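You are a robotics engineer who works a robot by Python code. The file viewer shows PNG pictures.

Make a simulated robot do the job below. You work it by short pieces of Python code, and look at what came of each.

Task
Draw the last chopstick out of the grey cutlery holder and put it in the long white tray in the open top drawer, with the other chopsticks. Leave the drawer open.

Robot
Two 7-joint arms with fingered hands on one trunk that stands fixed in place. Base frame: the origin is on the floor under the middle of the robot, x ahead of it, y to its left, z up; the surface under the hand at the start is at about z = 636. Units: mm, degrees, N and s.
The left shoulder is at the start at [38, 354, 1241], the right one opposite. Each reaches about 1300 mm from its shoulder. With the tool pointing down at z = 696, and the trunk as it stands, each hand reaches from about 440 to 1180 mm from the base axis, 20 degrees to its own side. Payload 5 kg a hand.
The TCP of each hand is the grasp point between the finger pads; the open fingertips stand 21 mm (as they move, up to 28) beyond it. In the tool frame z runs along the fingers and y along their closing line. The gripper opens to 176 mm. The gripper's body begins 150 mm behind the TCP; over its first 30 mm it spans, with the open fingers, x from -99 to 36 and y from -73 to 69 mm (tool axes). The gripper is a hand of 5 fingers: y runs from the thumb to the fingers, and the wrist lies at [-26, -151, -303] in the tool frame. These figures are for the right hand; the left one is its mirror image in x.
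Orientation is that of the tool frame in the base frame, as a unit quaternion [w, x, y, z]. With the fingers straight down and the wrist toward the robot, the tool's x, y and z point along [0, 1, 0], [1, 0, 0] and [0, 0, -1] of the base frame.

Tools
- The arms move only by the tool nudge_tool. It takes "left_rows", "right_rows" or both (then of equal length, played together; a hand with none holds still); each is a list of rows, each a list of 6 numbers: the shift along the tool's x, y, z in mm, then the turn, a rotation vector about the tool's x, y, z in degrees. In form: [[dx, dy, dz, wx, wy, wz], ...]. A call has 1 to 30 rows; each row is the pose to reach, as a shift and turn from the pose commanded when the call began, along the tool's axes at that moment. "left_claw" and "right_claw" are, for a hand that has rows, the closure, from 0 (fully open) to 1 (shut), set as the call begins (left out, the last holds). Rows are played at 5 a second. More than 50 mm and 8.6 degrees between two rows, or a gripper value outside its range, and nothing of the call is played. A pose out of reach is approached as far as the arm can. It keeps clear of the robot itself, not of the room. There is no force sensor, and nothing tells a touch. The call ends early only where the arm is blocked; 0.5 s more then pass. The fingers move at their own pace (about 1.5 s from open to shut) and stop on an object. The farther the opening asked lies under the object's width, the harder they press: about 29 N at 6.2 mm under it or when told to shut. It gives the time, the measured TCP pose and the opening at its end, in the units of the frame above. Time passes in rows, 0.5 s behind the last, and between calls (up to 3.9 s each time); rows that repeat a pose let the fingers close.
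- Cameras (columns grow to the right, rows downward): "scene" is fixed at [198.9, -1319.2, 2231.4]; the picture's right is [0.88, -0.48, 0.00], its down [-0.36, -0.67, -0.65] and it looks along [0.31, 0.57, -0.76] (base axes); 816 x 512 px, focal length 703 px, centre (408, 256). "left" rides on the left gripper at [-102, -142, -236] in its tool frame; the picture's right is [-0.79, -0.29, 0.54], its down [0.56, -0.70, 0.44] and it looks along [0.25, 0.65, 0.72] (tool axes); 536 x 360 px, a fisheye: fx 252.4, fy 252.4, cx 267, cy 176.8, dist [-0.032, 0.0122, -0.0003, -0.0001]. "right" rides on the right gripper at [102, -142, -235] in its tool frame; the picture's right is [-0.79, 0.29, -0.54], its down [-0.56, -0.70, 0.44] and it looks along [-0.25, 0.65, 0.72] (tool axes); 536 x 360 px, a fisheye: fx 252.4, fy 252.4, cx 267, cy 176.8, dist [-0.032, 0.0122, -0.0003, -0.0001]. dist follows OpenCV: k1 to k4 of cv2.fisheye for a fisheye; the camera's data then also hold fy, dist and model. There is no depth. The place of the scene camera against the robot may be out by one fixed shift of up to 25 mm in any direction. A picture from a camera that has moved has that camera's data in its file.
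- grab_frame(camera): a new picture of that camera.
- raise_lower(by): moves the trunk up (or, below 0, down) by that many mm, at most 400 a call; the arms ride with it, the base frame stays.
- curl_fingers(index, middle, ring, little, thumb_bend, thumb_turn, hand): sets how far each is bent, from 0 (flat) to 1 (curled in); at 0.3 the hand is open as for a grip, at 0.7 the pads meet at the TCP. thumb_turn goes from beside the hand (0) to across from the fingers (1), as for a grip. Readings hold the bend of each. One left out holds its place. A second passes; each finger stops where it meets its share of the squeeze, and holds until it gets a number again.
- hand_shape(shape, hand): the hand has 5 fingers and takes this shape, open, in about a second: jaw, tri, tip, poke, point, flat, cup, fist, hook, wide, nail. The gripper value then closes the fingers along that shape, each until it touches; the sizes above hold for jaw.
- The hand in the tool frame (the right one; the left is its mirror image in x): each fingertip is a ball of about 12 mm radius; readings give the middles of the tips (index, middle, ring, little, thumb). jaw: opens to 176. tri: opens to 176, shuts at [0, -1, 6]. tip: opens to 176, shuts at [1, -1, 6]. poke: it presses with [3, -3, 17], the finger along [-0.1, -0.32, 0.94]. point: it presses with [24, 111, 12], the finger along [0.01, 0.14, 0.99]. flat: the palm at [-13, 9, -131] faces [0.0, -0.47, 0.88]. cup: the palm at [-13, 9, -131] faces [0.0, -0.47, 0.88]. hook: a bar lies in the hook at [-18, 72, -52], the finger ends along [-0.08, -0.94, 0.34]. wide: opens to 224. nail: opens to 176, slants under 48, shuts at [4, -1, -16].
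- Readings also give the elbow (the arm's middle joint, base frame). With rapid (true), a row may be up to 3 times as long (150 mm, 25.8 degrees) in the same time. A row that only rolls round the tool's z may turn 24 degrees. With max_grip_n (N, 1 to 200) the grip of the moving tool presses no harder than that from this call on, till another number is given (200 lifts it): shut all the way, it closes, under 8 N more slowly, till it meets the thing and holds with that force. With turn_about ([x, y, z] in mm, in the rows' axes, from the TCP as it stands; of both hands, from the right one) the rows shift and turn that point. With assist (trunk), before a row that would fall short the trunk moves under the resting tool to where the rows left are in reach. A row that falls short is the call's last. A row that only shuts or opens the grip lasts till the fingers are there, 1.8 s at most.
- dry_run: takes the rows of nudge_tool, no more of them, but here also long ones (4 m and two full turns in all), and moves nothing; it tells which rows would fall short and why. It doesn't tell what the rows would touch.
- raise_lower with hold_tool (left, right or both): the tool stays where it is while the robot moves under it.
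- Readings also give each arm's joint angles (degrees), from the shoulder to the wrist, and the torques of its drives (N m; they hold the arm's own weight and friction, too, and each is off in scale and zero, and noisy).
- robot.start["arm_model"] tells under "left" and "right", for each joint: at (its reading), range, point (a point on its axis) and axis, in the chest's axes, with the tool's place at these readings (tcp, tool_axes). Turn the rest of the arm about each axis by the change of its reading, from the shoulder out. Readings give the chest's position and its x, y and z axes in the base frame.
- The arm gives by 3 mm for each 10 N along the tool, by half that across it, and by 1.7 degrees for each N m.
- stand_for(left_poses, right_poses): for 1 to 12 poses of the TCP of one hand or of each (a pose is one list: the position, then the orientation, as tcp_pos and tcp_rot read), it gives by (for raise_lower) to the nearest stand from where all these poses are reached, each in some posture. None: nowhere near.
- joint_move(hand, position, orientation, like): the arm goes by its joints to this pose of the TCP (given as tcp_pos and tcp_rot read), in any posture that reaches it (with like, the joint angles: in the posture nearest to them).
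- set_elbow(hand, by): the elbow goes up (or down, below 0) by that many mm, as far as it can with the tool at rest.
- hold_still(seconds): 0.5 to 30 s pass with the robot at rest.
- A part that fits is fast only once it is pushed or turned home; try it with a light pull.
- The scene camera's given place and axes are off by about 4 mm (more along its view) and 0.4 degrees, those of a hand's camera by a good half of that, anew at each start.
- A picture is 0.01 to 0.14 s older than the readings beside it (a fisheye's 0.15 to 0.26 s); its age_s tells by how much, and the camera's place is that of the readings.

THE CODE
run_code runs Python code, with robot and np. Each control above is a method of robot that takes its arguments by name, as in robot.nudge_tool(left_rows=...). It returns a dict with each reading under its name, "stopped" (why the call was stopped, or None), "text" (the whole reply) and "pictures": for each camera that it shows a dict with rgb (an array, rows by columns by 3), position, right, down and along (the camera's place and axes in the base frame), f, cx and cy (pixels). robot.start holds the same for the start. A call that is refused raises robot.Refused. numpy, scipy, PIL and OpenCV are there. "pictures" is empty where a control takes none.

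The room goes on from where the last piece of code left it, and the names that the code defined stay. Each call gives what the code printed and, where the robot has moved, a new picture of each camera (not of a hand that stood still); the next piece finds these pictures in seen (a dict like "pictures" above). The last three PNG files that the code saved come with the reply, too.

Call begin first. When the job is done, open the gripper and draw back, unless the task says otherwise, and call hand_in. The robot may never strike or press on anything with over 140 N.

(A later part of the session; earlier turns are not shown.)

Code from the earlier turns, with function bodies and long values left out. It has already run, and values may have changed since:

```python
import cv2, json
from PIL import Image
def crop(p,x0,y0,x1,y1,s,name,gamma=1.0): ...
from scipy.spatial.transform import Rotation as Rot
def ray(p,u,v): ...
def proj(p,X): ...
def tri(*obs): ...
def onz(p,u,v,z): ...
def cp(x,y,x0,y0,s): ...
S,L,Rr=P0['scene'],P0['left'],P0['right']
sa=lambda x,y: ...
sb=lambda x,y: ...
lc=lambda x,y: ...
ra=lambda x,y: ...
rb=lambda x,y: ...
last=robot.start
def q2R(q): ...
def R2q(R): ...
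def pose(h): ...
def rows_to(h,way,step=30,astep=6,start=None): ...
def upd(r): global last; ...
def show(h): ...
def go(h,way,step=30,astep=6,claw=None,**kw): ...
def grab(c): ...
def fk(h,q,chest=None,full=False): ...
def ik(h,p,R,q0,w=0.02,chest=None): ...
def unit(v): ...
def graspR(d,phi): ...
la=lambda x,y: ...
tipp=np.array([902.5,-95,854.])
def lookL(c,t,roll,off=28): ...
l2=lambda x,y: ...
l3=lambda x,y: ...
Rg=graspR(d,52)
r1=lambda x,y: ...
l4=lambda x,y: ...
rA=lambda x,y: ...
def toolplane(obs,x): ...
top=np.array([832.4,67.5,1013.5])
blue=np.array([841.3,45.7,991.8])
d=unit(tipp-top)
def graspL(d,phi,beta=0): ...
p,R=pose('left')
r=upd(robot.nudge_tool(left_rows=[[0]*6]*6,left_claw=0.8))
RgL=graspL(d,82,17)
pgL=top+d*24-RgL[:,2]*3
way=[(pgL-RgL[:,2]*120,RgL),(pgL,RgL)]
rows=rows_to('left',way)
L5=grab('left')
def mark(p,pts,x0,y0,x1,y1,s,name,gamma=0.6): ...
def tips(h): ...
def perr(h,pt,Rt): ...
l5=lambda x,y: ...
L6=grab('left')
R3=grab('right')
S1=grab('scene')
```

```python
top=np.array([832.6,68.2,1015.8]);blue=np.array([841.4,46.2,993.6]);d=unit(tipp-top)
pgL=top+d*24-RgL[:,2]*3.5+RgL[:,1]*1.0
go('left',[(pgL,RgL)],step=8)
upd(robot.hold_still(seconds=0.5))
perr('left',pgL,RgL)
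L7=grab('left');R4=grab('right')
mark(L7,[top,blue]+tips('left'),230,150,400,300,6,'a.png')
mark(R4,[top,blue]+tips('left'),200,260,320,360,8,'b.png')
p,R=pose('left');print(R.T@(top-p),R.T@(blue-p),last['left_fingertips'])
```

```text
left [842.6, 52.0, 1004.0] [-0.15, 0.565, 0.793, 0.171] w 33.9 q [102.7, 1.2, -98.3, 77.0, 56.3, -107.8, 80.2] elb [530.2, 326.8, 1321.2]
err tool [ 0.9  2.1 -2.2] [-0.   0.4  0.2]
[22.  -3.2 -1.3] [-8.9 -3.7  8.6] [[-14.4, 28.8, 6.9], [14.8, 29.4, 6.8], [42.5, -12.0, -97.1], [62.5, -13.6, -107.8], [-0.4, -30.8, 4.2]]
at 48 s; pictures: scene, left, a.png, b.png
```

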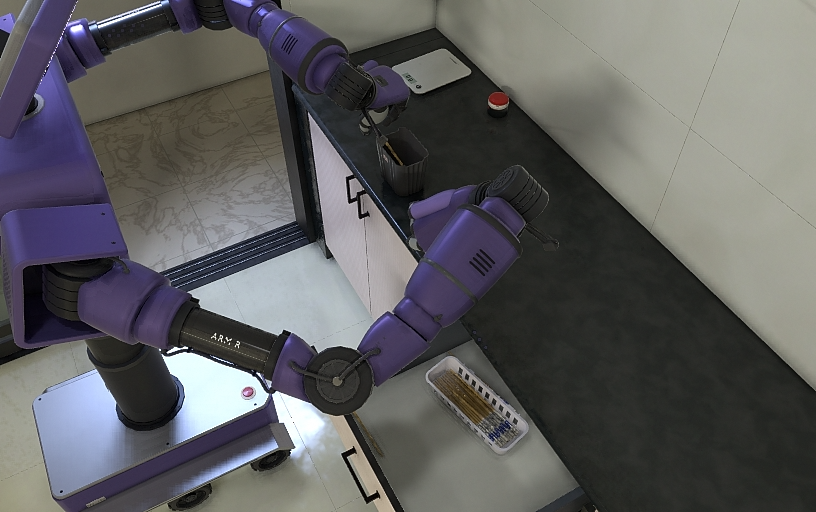

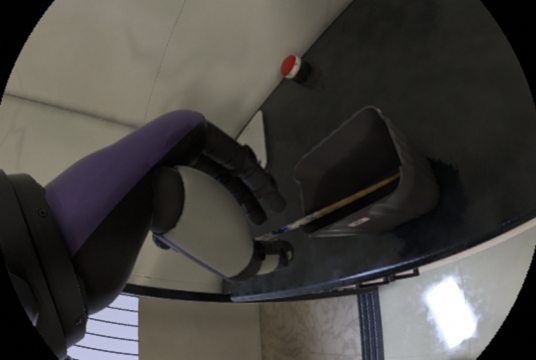

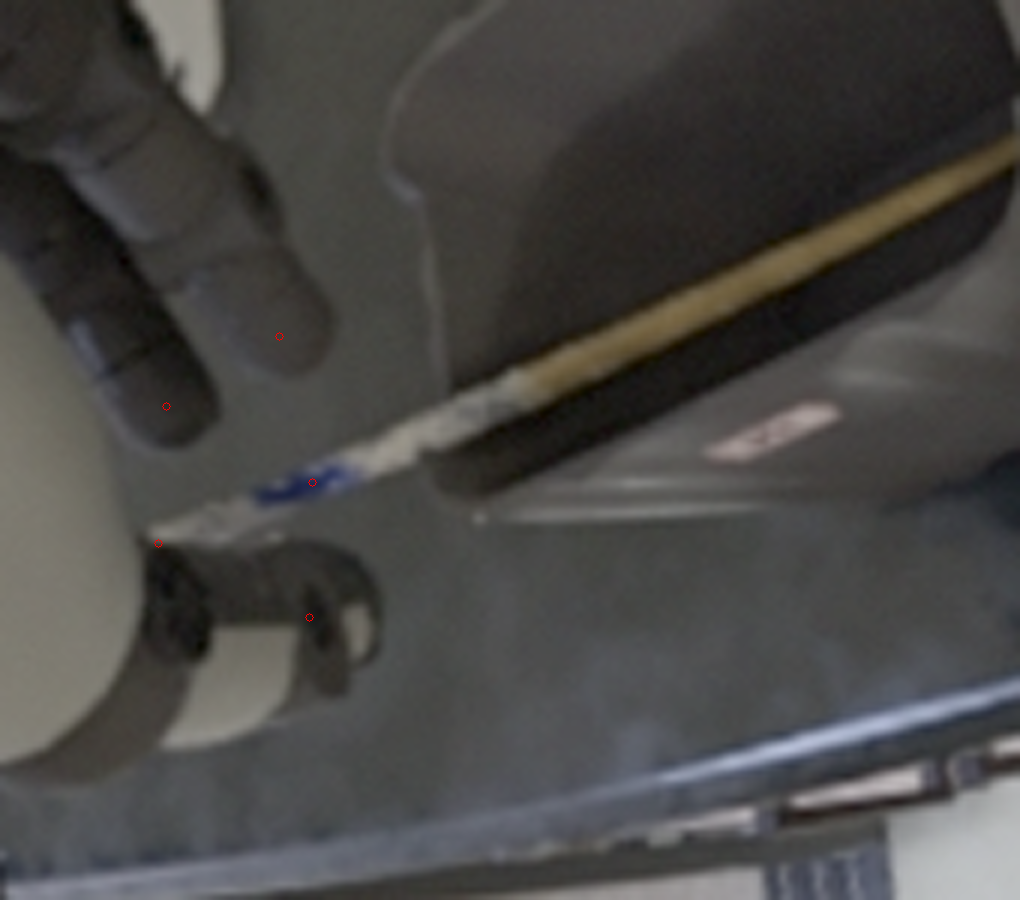

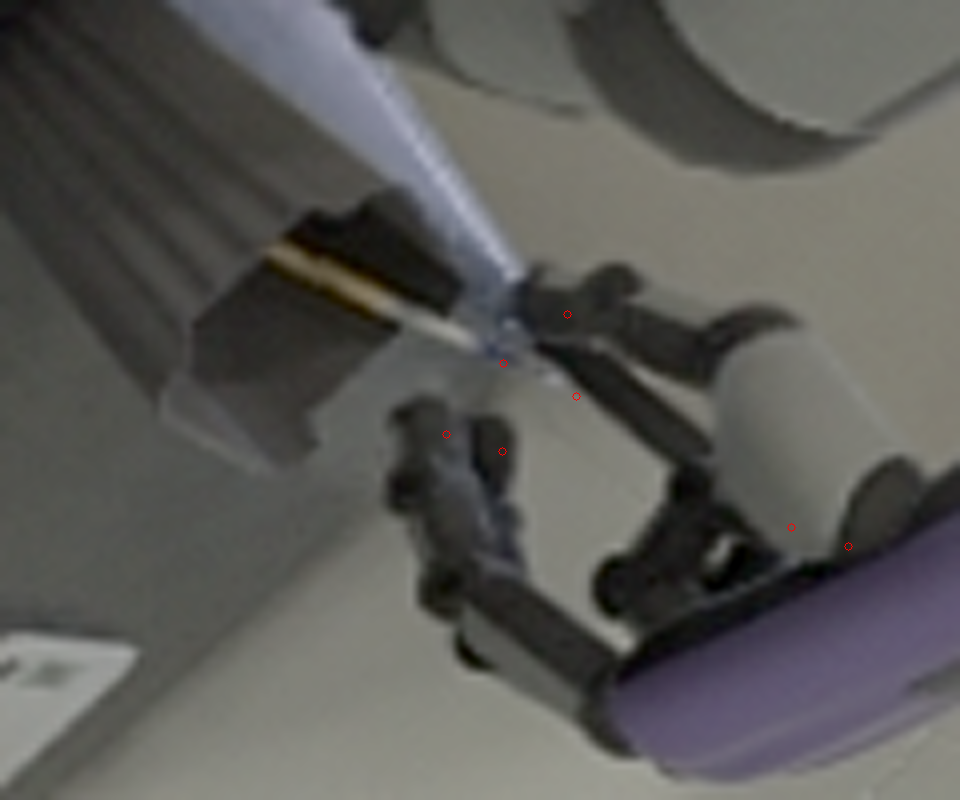

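```python
upd(robot.nudge_tool(left_rows=[[0,-2,2,0,0,0]]*2));show('left')
upd(robot.nudge_tool(left_rows=[[0]*6]*4,left_claw=0.9,max_grip_n=7));show('left')
upd(robot.nudge_tool(left_rows=[[0]*6]*10,left_claw=1.0,max_grip_n=7));show('left')
print(last['left_fingertips'],last['left_bend'])
L8=grab('left');R5=grab('right')
mark(L8,[top,blue]+tips('left'),230,150,400,300,6,'a.png')
mark(R5,[top,blue]+tips('left'),200,260,320,360,8,'b.png')
```

```text
left [840.8, 51.6, 1002.5] [-0.149, 0.564, 0.794, 0.171] w 33.9 q [102.6, 1.4, -98.3, 77.6, 56.2, -108.0, 80.7] elb [528.3, 331.5, 1322.6]
left [840.8, 51.3, 1002.7] [-0.151, 0.565, 0.793, 0.17] w 15.0 q [102.6, 1.3, -98.3, 77.5, 56.3, -108.0, 80.6] elb [531.9, 329.1, 1323.9]
left [840.8, 51.3, 1002.7] [-0.149, 0.564, 0.794, 0.172] w 1.5 q [102.6, 1.3, -98.3, 77.5, 56.2, -108.0, 80.7] elb [531.9, 329.1, 1323.9]
[[-15.5, 12.2, 6.9], [15.8, 11.9, 5.8], [44.4, -8.0, -114.4], [65.7, -9.3, -122.9], [-0.5, -14.9, 4.3]] [0.69, 0.7, 1.0, 1.0, 0.69, 1.0]
at 53 s; pictures: scene, left, a.png, b.png
```

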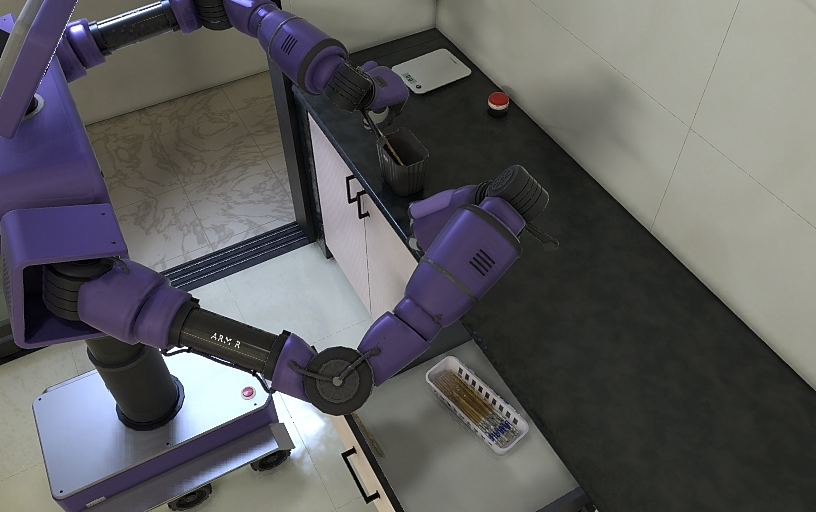

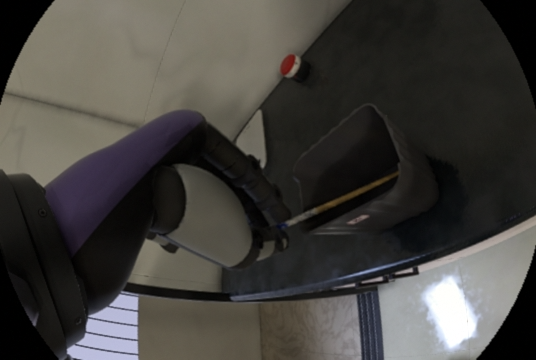

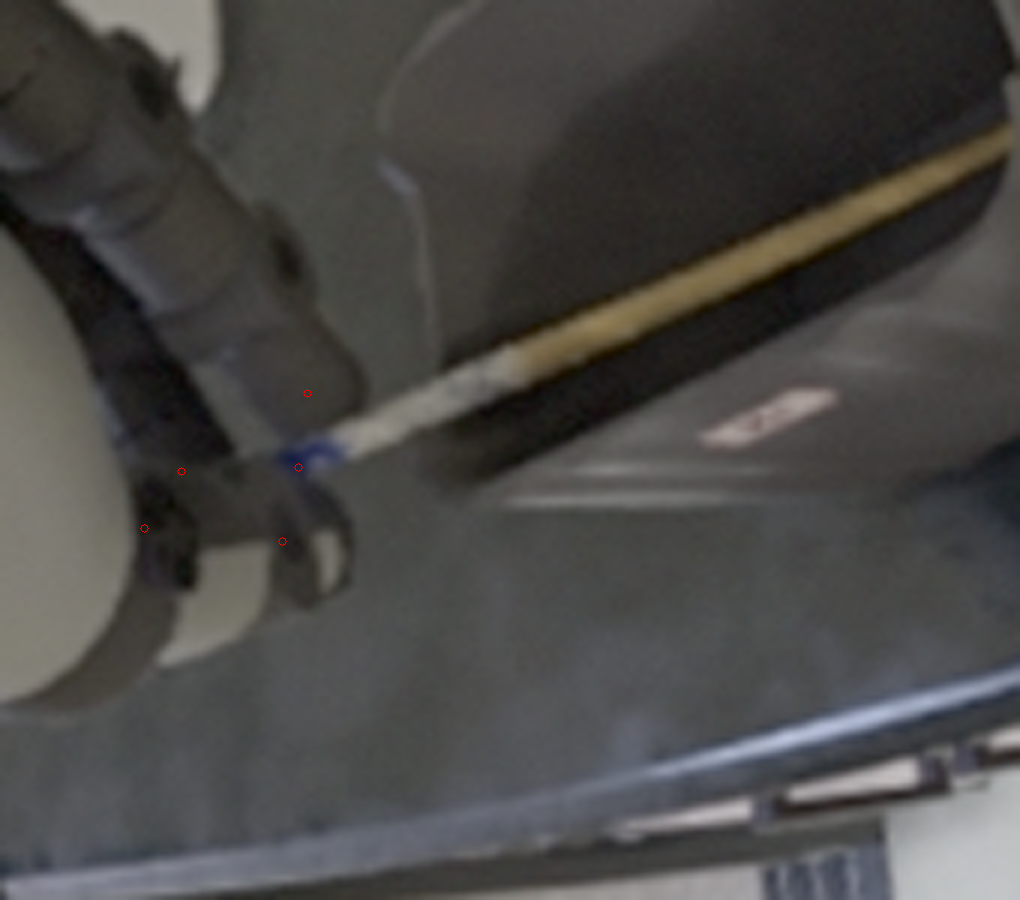

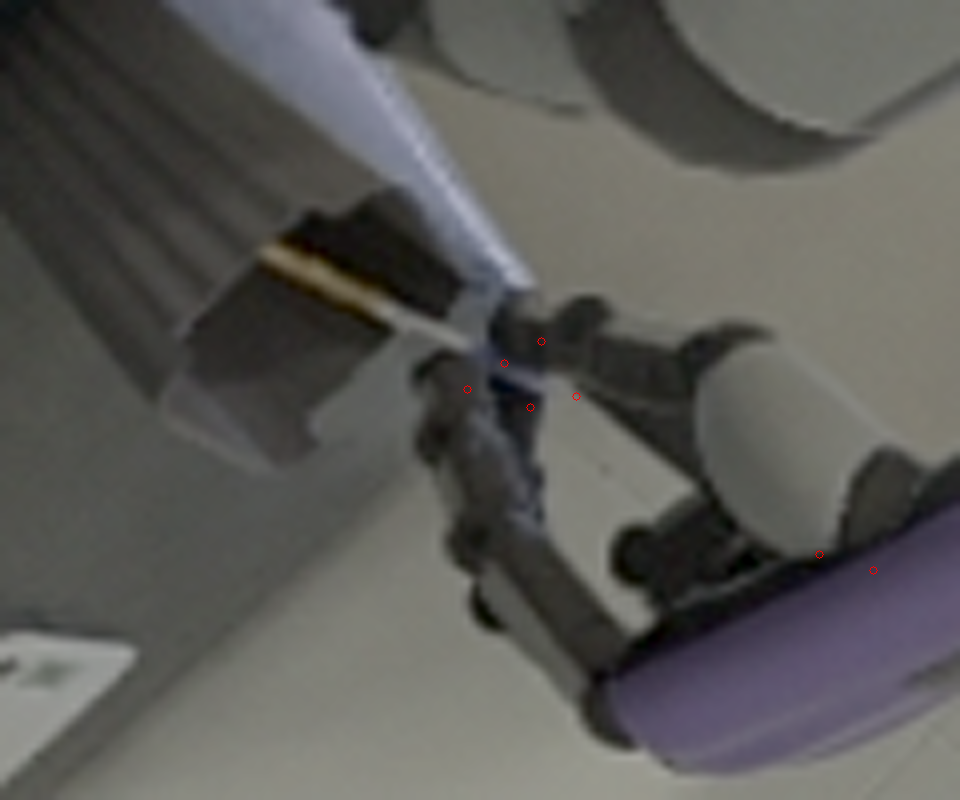

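```python
p,R=pose('left')
go('left',[(p-d*30+[0,0,10],None)],step=6)
upd(robot.hold_still(seconds=0.5))
print(last['left_fingertips'])
L9=grab('left');R6=grab('right')
mark(L9,tips('left'),230,100,470,300,4,'a.png')
mark(R6,tips('left'),200,260,320,360,8,'b.png')
```

```text
left [831.3, 71.4, 1032.0] [-0.15, 0.564, 0.794, 0.169] w 1.4 q [104.2, 4.1, -96.6, 81.2, 57.0, -109.9, 80.2] elb [531.5, 351.9, 1337.0]
[[-14.8, 12.3, 7.7], [15.8, 11.9, 5.8], [44.4, -8.0, -114.4], [65.7, -9.3, -122.9], [-0.5, -14.9, 4.3]]
at 55 s; pictures: scene, left, a.png, b.png
```

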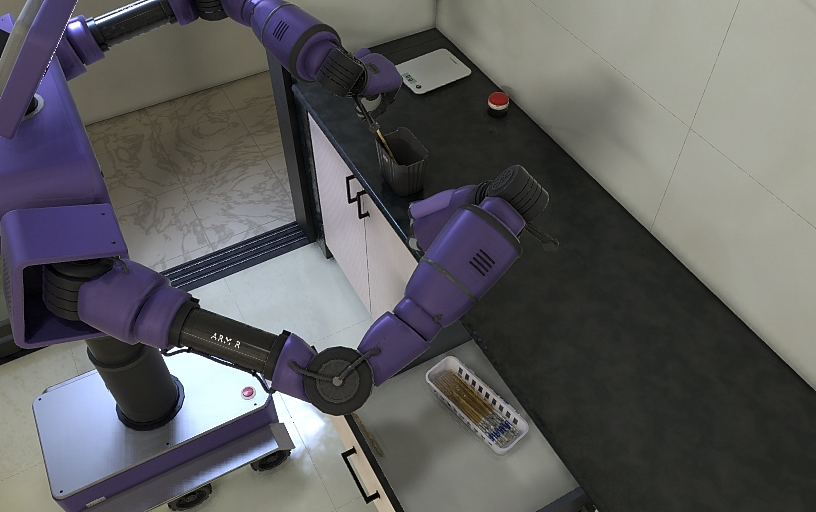

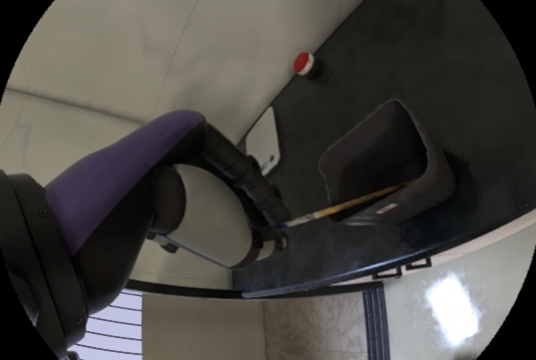

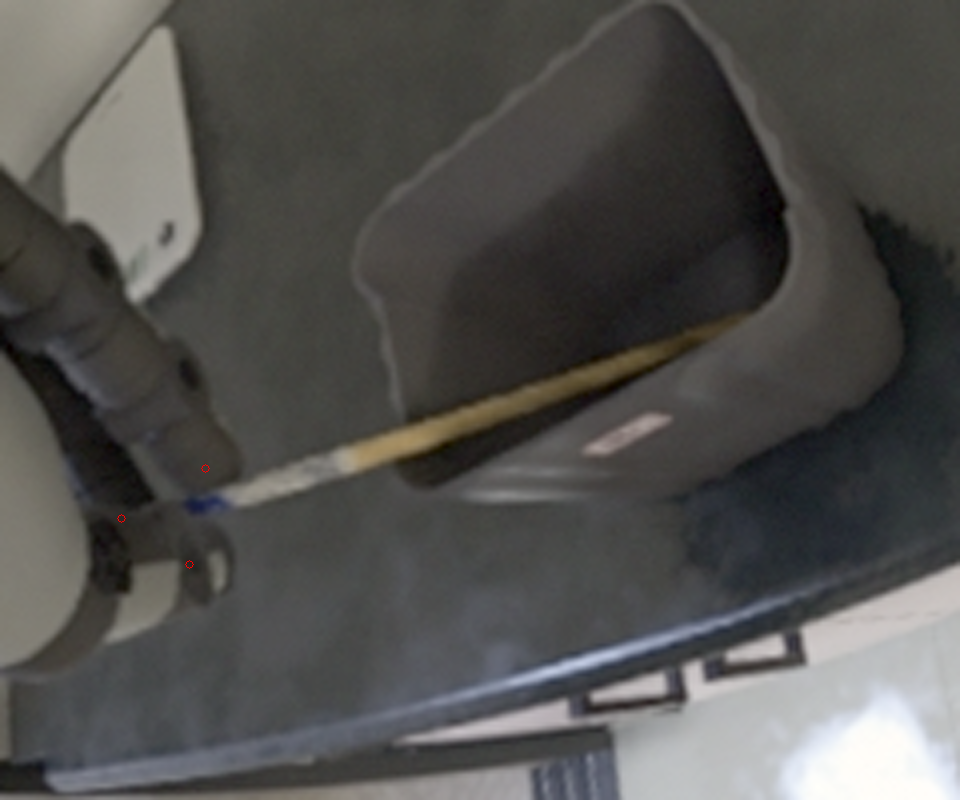

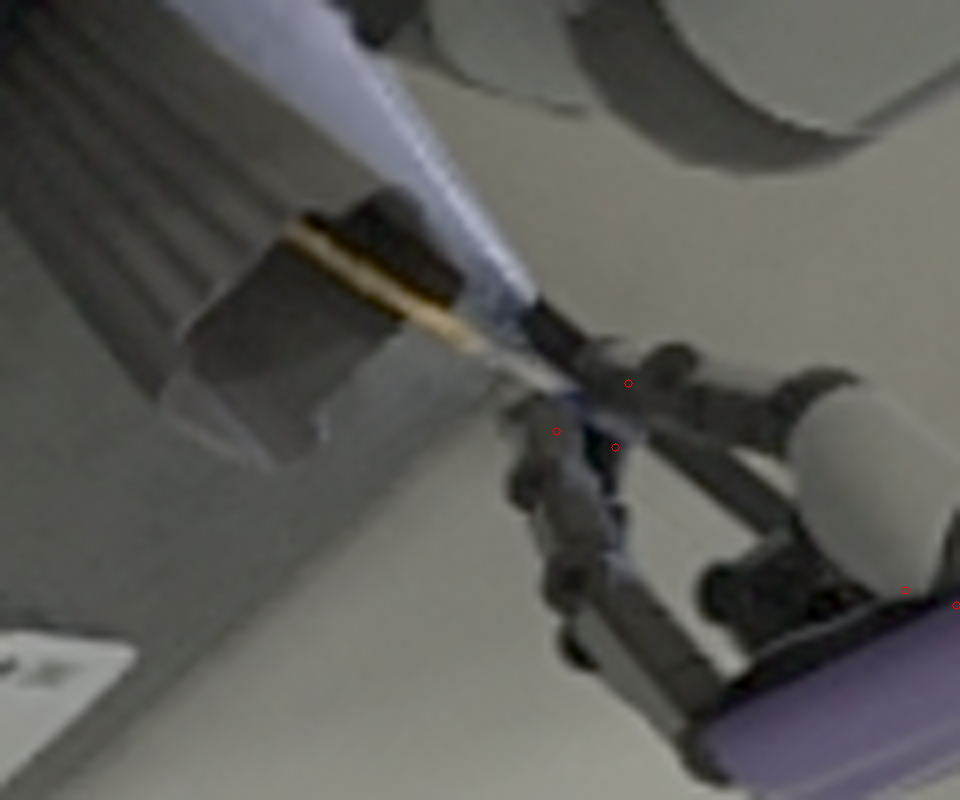

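```python
def plane(o1,o2):
    o,a=ray(*o1);_,b=ray(*o2);return o,unit(np.cross(a,b))
def line2(pl1,pl2,near):
    (o1,n1),(o2,n2)=pl1,pl2
    u=unit(np.cross(n1,n2))
    X=np.linalg.solve(np.array([n1,n2,u]),np.array([n1@o1,n2@o2,u@near]))
    print('  plane angle',np.degrees(np.arccos(abs(n1@n2))).round())
    return X,u
p,R=pose('left')
X,u=line2(plane((L9,*cp(240,494,230,100,4)),(L9,*cp(720,330,230,100,4))),plane((R6,*cp(300,235,200,260,8)),(R6,*cp(545,380,200,260,8))),p)
if u[2]>0:u=-u
print(X,u.round(3).tolist(),R.T@(X-p),(R.T@u).round(3).tolist(),X+u*(30-X[1])/u[1])
upd(robot.nudge_tool(left_rows=[[0]*6]*4,left_claw=1.0,max_grip_n=16));show('left');print(last['left_fingertips'])
La=grab('left')
p,R=pose('left')
go('left',[(p-d*20+[4,0,22],None)],step=6)
upd(robot.hold_still(seconds=0.5))
L10=grab('left');R7=grab('right')
mark(La,tips('left')[:0],230,100,470,300,4,'c.png')
mark(L10,tips('left'),230,100,470,300,4,'a.png')
mark(R7,tips('left'),200,260,320,360,8,'b.png')
```

```text
plane angle 16.0
[ 829.5   65.7 1036. ] [0.202, -0.622, -0.756] [-2.4 -3.  -6.1] [-0.916, -0.075, 0.394] [841.1  30.  992.6]
left [831.3, 71.3, 1031.9] [-0.15, 0.564, 0.794, 0.169] w 1.7 q [104.2, 4.0, -96.7, 81.1, 57.0, -109.9, 80.2] elb [531.5, 351.9, 1337.0]
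[[-14.8, 12.3, 7.7], [14.8, 11.3, 6.2], [44.4, -8.0, -114.4], [64.7, -10.3, -123.3], [1.9, -11.9, 3.9]]
left [830.0, 85.4, 1067.9] [-0.149, 0.564, 0.794, 0.171] w 0.0 q [108.6, 5.4, -98.6, 82.4, 61.4, -108.7, 80.2] elb [521.8, 364.6, 1378.6]
at 59 s; pictures: scene, left, c.png, a.png, b.png
```

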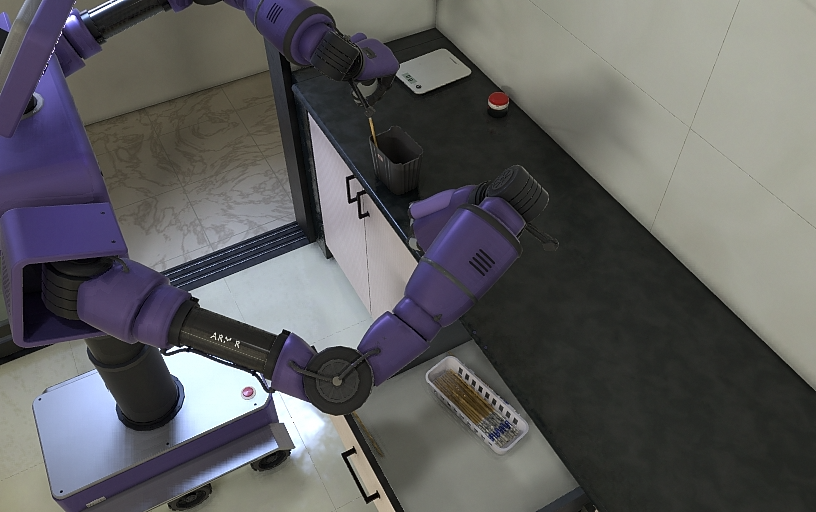

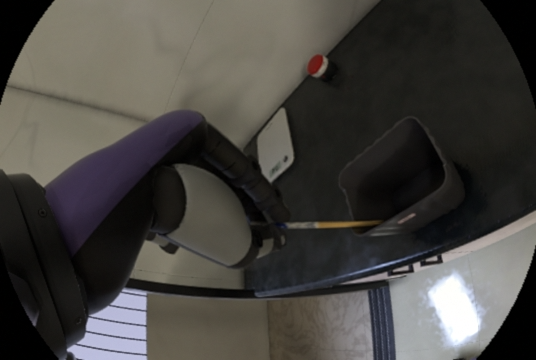

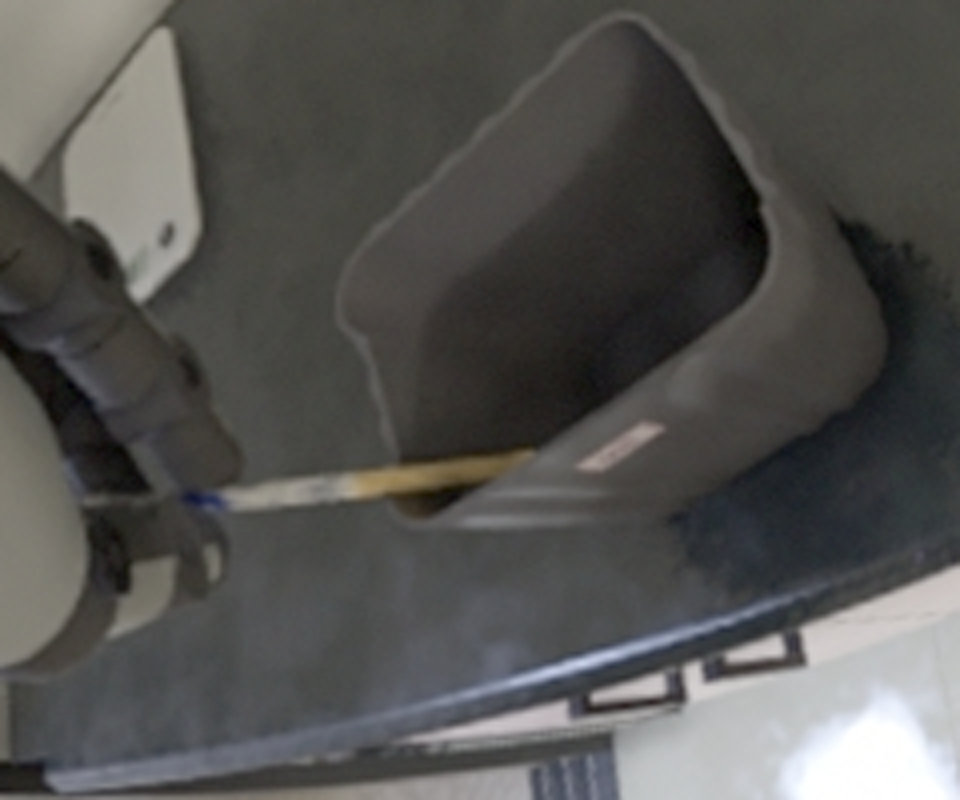

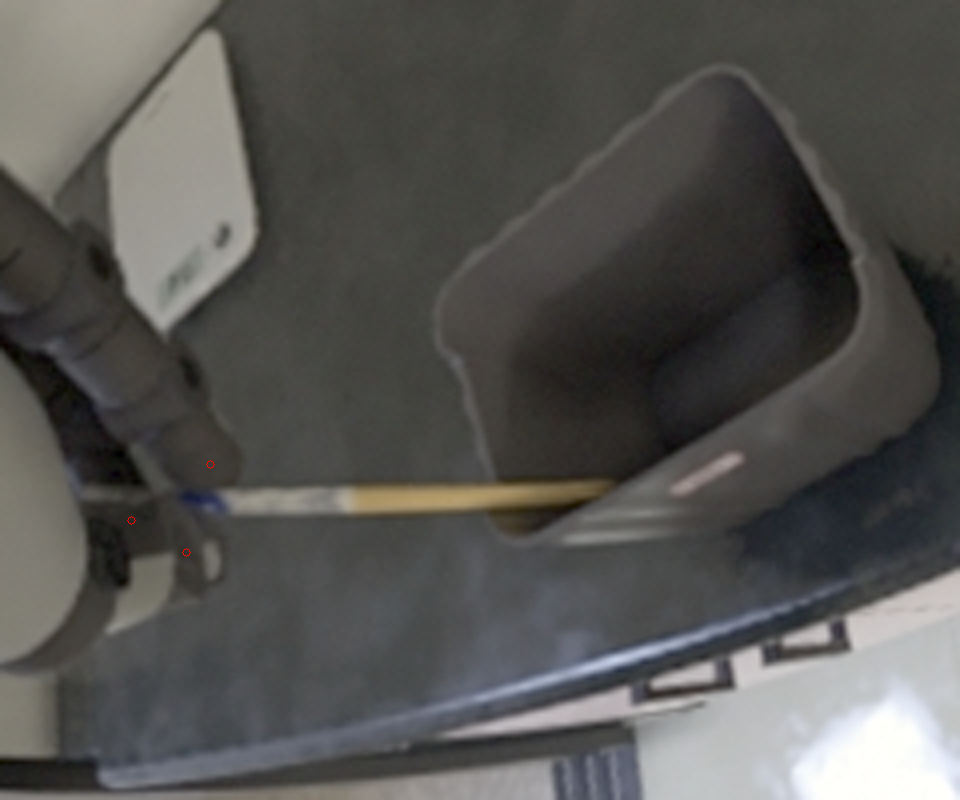

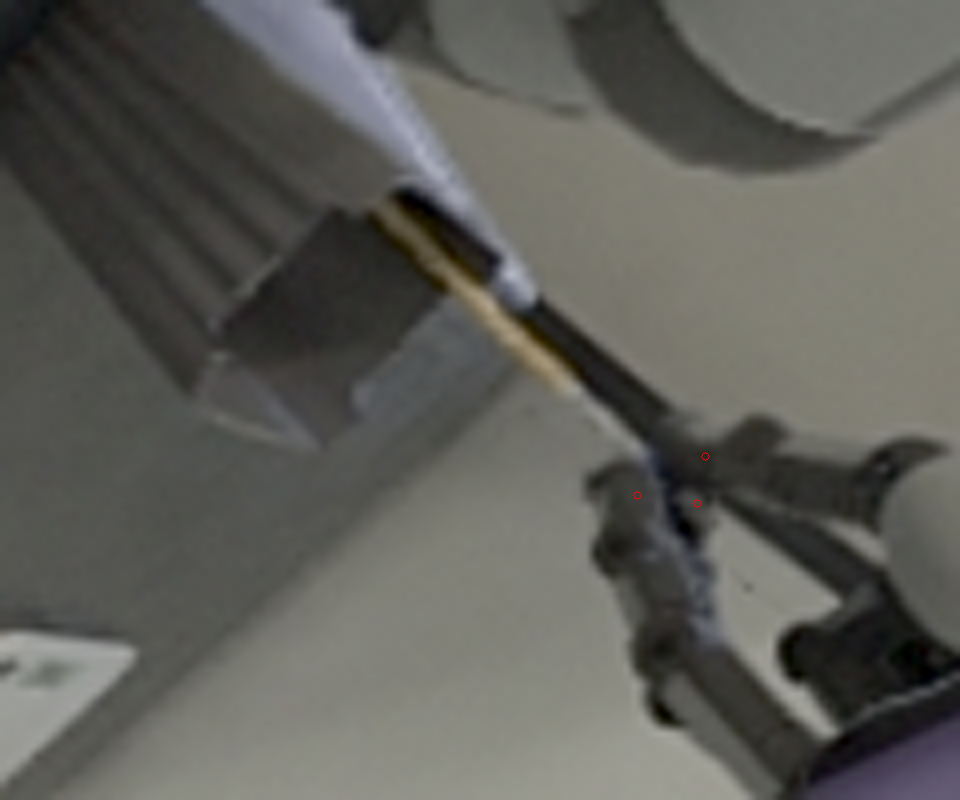

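```python
S2=grab('scene')
a=[]
for P in (S,S2):
    im=P['rgb'][90:210,350:450].astype(np.float32)/255
    a.append(cv2.resize((im**0.6*255).astype(np.uint8),None,fx=7,fy=7,interpolation=cv2.INTER_CUBIC))
Image.fromarray(np.hstack(a)).save('a.png')
a=[]
for P in (R6,R7):
    im=P['rgb'][235:345,180:290].astype(np.float32)/255
    a.append(cv2.resize((im**0.55*255).astype(np.uint8),None,fx=7,fy=7,interpolation=cv2.INTER_CUBIC))
Image.fromarray(np.hstack(a)).save('b.png')
print(last['left_fingertips'],last['left_bend'])
```

```text
[[-14.8, 12.3, 7.7], [14.8, 9.0, 5.4], [44.2, -6.8, -115.1], [64.5, -10.6, -123.4], [1.1, -11.0, 4.4]] [0.7, 0.71, 1.0, 1.0, 0.7, 1.0]
at 59 s; pictures: a.png, b.png
```

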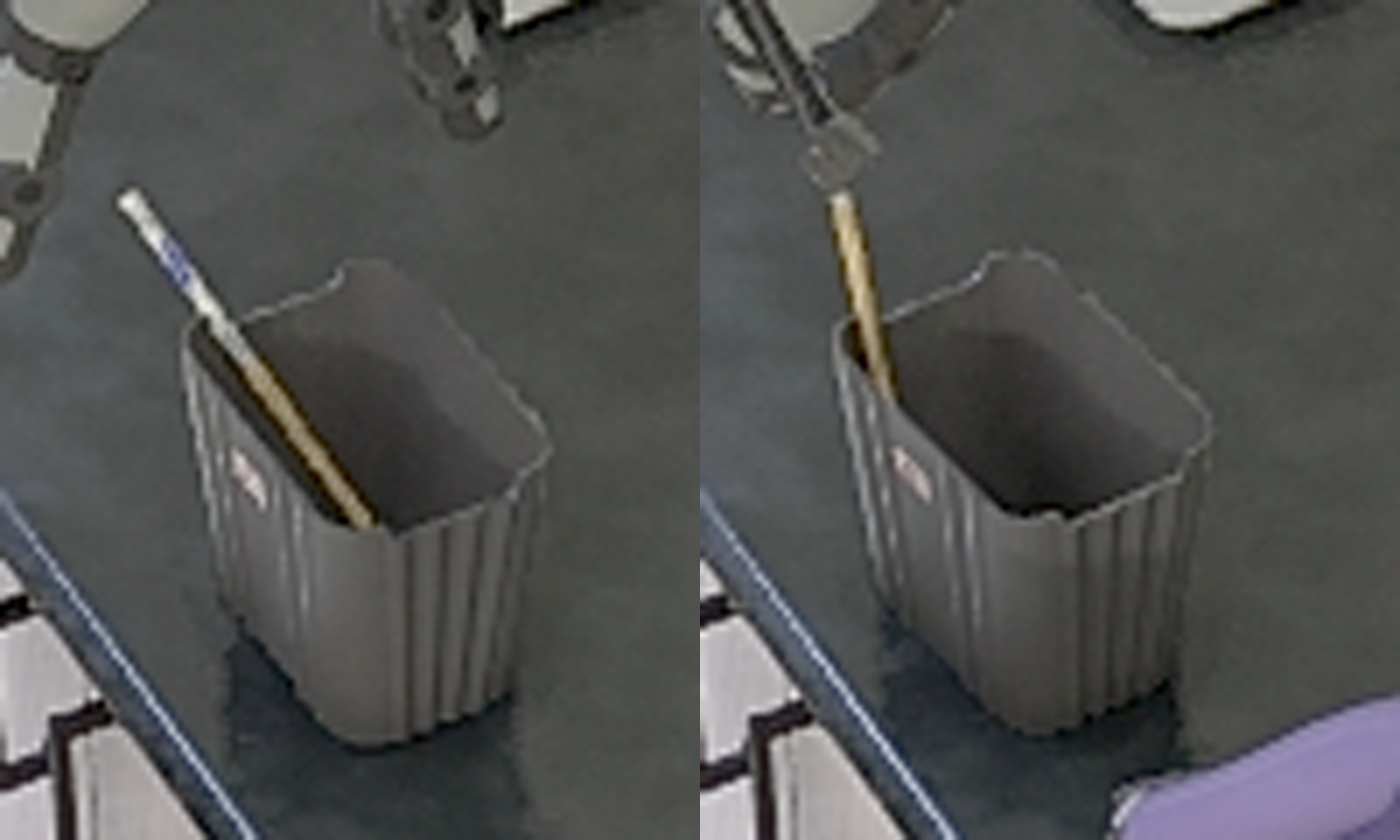

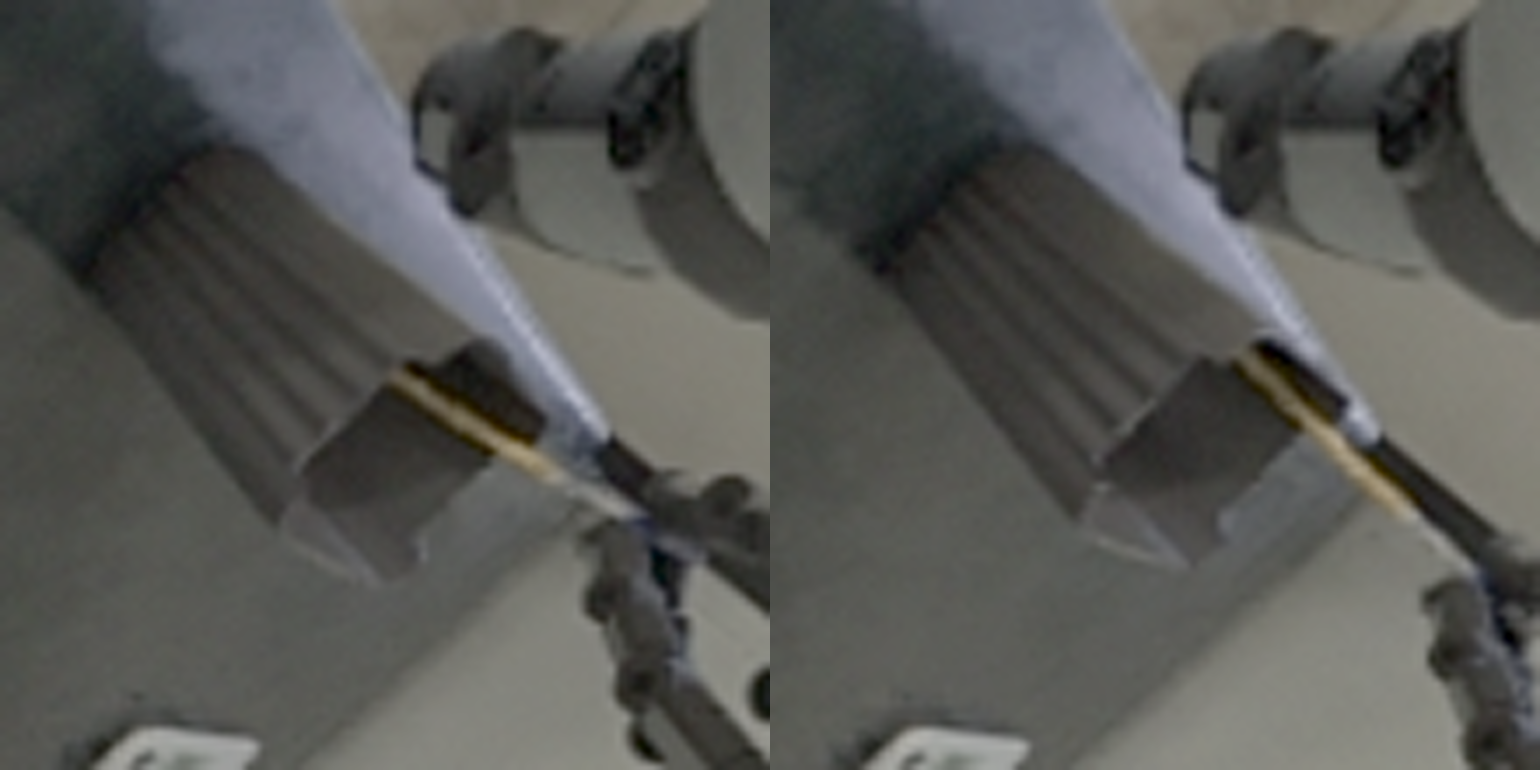

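```python
p,R=pose('left')
l10=lambda x,y:(L10,*cp(x,y,230,100,4))
s2=lambda x,y:(S2,*cp(x-700,y,350,90,7))
r7=lambda x,y:(R7,*cp(x,y,200,260,8))
print('wood start',tri(l10(352,500),r7(577,392)),tri(l10(352,500),r7(577,392),s2(842,197)))
plL=plane(l10(230,501),l10(600,493));plS=plane(s2(842,200),s2(888,392));plR=plane(r7(385,212),r7(635,450))
for a,b in [(plL,plS),(plL,plR),(plS,plR)]:
    X,u=line2(a,b,p)
    if u[2]>0:u=-u
    print(X,u.round(2).tolist(),'tool',R.T@(X-p),(R.T@u).round(2).tolist(),'tip',X+u*216)
mark(L10,tips('left'),235,185,325,265,12,'a.png',0.5)
mark(R7,tips('left'),260,300,310,350,16,'b.png',0.5)
print('rim',tri(l10(712,67),s2(1210,425)),tri(l10(520,543),s2(838,330)),'label',tri(l10(707,473),s2(912,474)))
```

```text
wood start (array([ 832.4,   60.2, 1017.2]), array([0.8, 0.8])) (array([ 832.1,   62.7, 1016.5]), array([1.9, 0.6, 1.7]))
  plane angle 1.0
[830.8   0.3 883.4] [0.34, 0.86, -0.39] tool [-151.1  -43.9  127.7] [0.45, 0.54, 0.71] tip [903.3 185.3 798.7]
  plane angle 22.0
[ 834.6   85.3 1067.2] [-0.03, -0.44, -0.9] tool [-1.4  4.5  0.2] [-0.75, -0.25, 0.61] tip [828.4 -10.6 873.8]
  plane angle 22.0
[ 834.    95.6 1061.3] [-0.03, -0.5, -0.87] tool [ 5.   6.5 10. ] [-0.78, -0.26, 0.56] tip [828.5 -11.5 873.8]
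rim (array([914.5, -82.1, 980.5]), array([1.8, 1.8])) (array([807.8,  20.6, 991.9]), array([1.1, 1.1])) label (array([816.9, -22.7, 949.1]), array([1.8, 1.8]))
at 59 s; pictures: a.png, b.png
```

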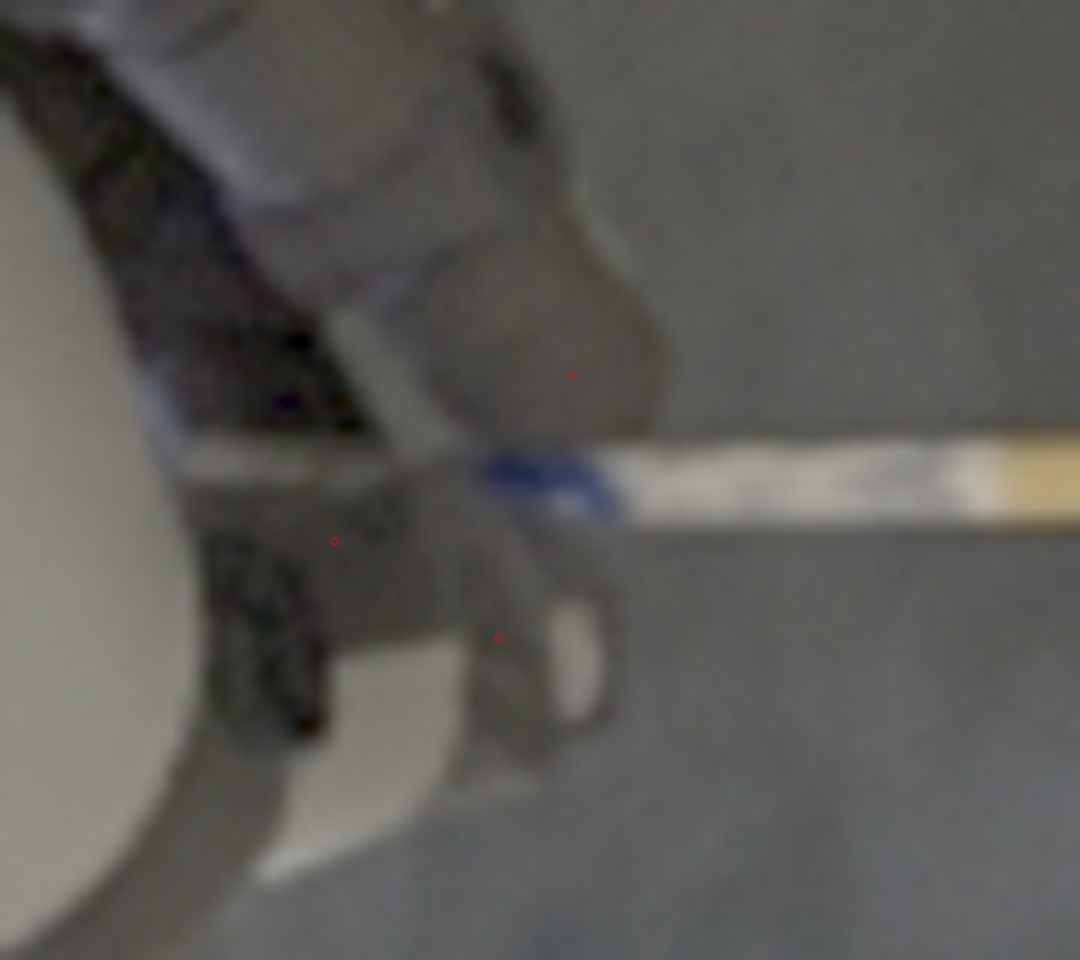

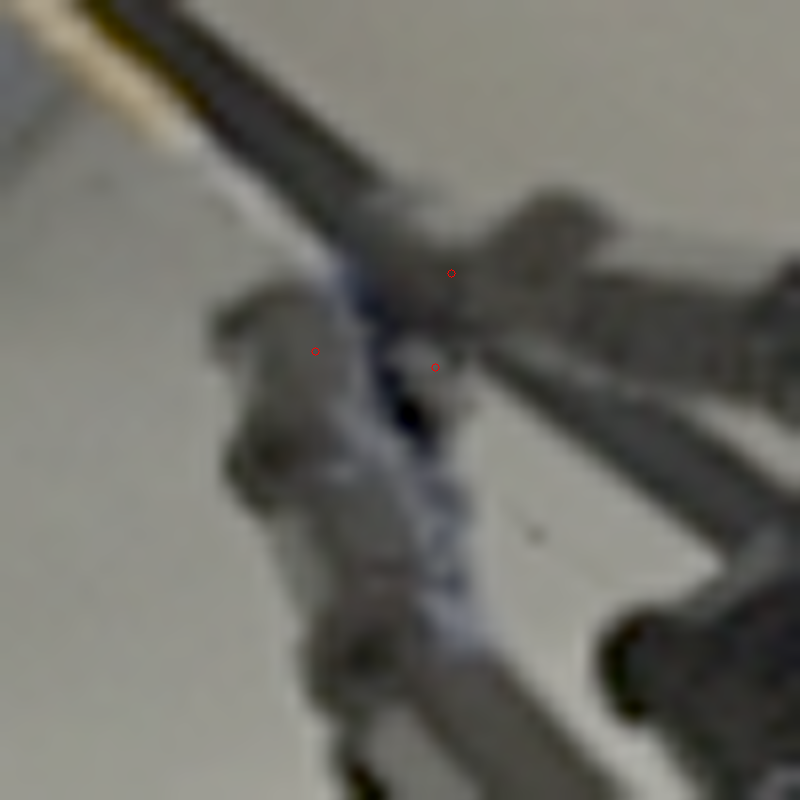

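```python
p,R=pose('left')
go('left',[(p+[22,-8,14],None),(p+[28,-14,34],None)],step=6)
upd(robot.hold_still(seconds=0.5))
print(last['left_fingertips'])
L11=grab('left');R8=grab('right')
mark(L11,tips('left'),230,100,470,300,4,'a.png')
mark(R8,tips('left'),200,260,320,360,8,'b.png')
```

```text
left [857.9, 71.1, 1101.7] [-0.15, 0.565, 0.793, 0.171] w 0.0 q [109.8, 2.5, -97.4, 75.1, 61.1, -107.9, 75.0] elb [520.4, 339.1, 1384.7]
[[-16.4, 10.5, 7.1], [14.8, 9.0, 5.4], [44.2, -6.8, -115.1], [64.5, -10.6, -123.4], [1.1, -11.0, 4.4]]
at 62 s; pictures: scene, left, a.png, b.png
```

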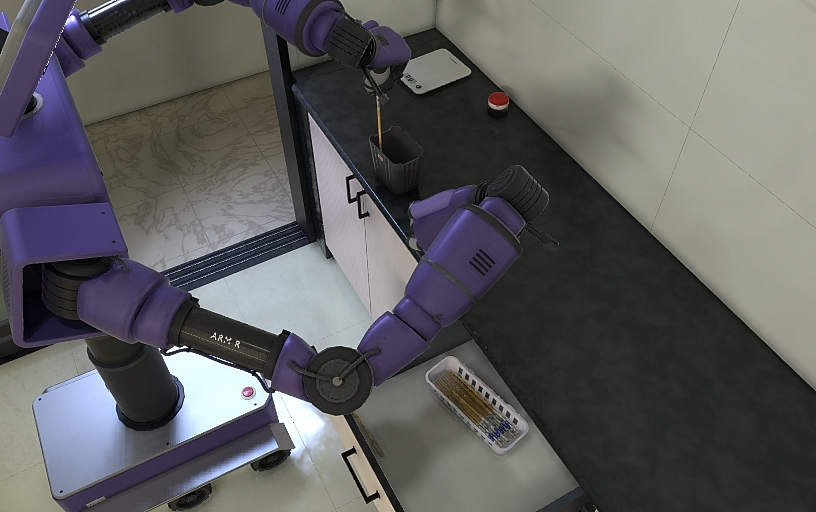

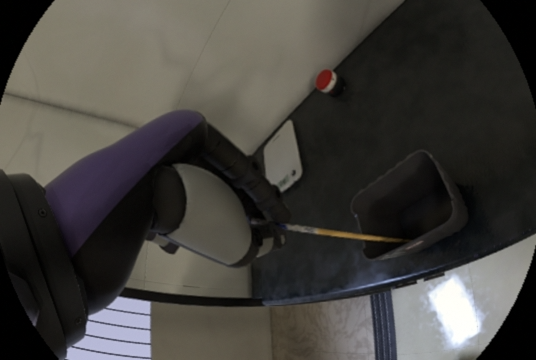

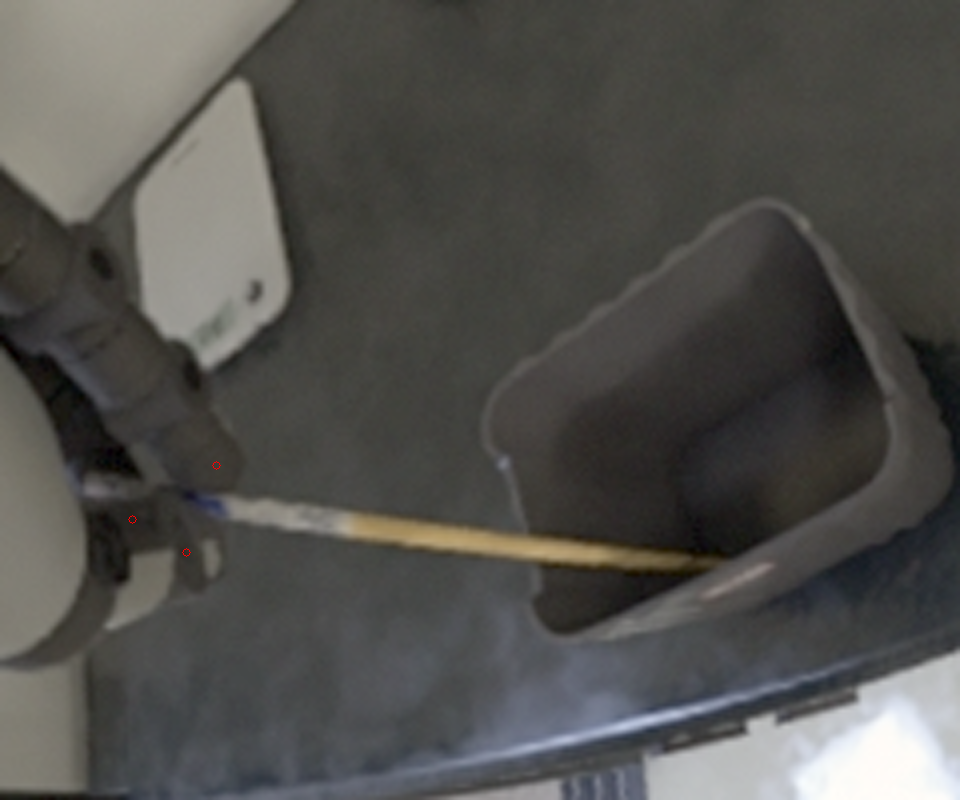

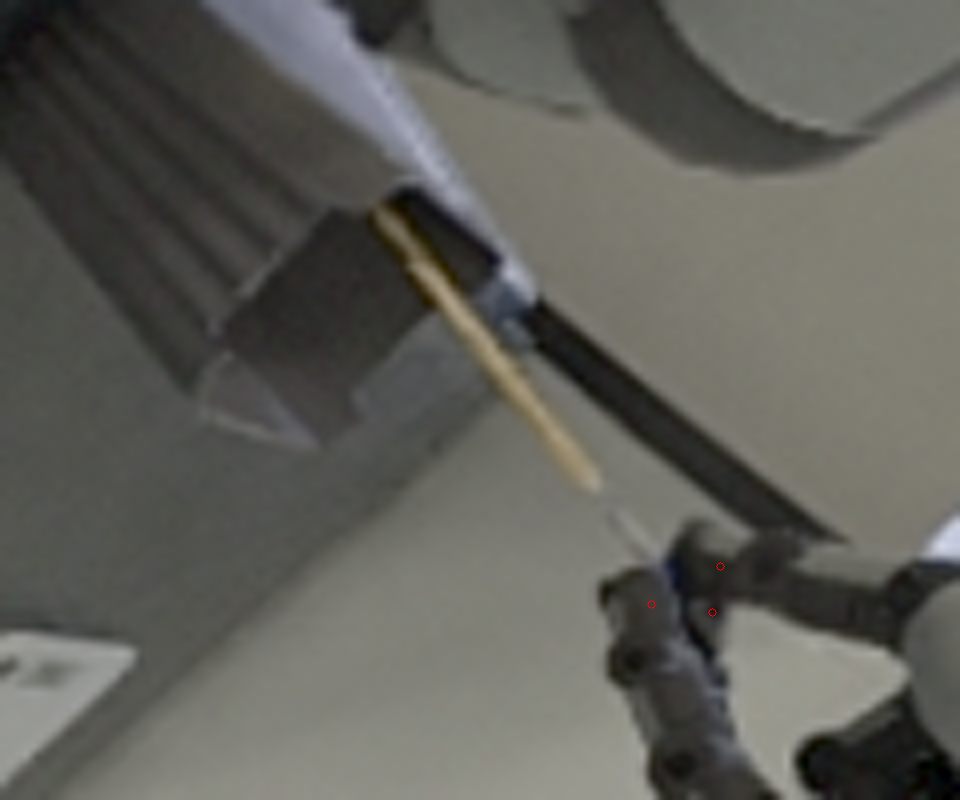

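```python
p,R=pose('left')
go('left',[(p+[28,-8,10],None)],step=6)
upd(robot.hold_still(seconds=0.5))
print(last['left_fingertips'])
L12=grab('left')
upd(robot.hold_still(seconds=3))
print(last['left_fingertips'])
L13=grab('left');R9=grab('right')
mark(L12,tips('left'),230,130,470,330,4,'a.png')
mark(L13,tips('left'),230,130,470,330,4,'b.png')
mark(R9,tips('left'),200,260,320,360,8,'c.png')
```

```text
left [885.1, 64.7, 1111.5] [-0.152, 0.564, 0.794, 0.171] w 0.0 q [109.6, 0.0, -97.8, 68.5, 60.5, -105.7, 71.3] elb [519.4, 318.7, 1386.9]
[[-15.3, 10.6, 6.9], [14.8, 9.0, 5.4], [44.2, -6.8, -115.1], [64.5, -10.6, -123.4], [1.1, -11.0, 4.4]]
[[-15.3, 10.6, 6.9], [15.1, 9.0, 6.7], [44.2, -6.8, -115.1], [64.5, -10.6, -123.4], [-0.1, -10.1, 4.0]]
at 67 s; pictures: scene, left, a.png, b.png, c.png
```

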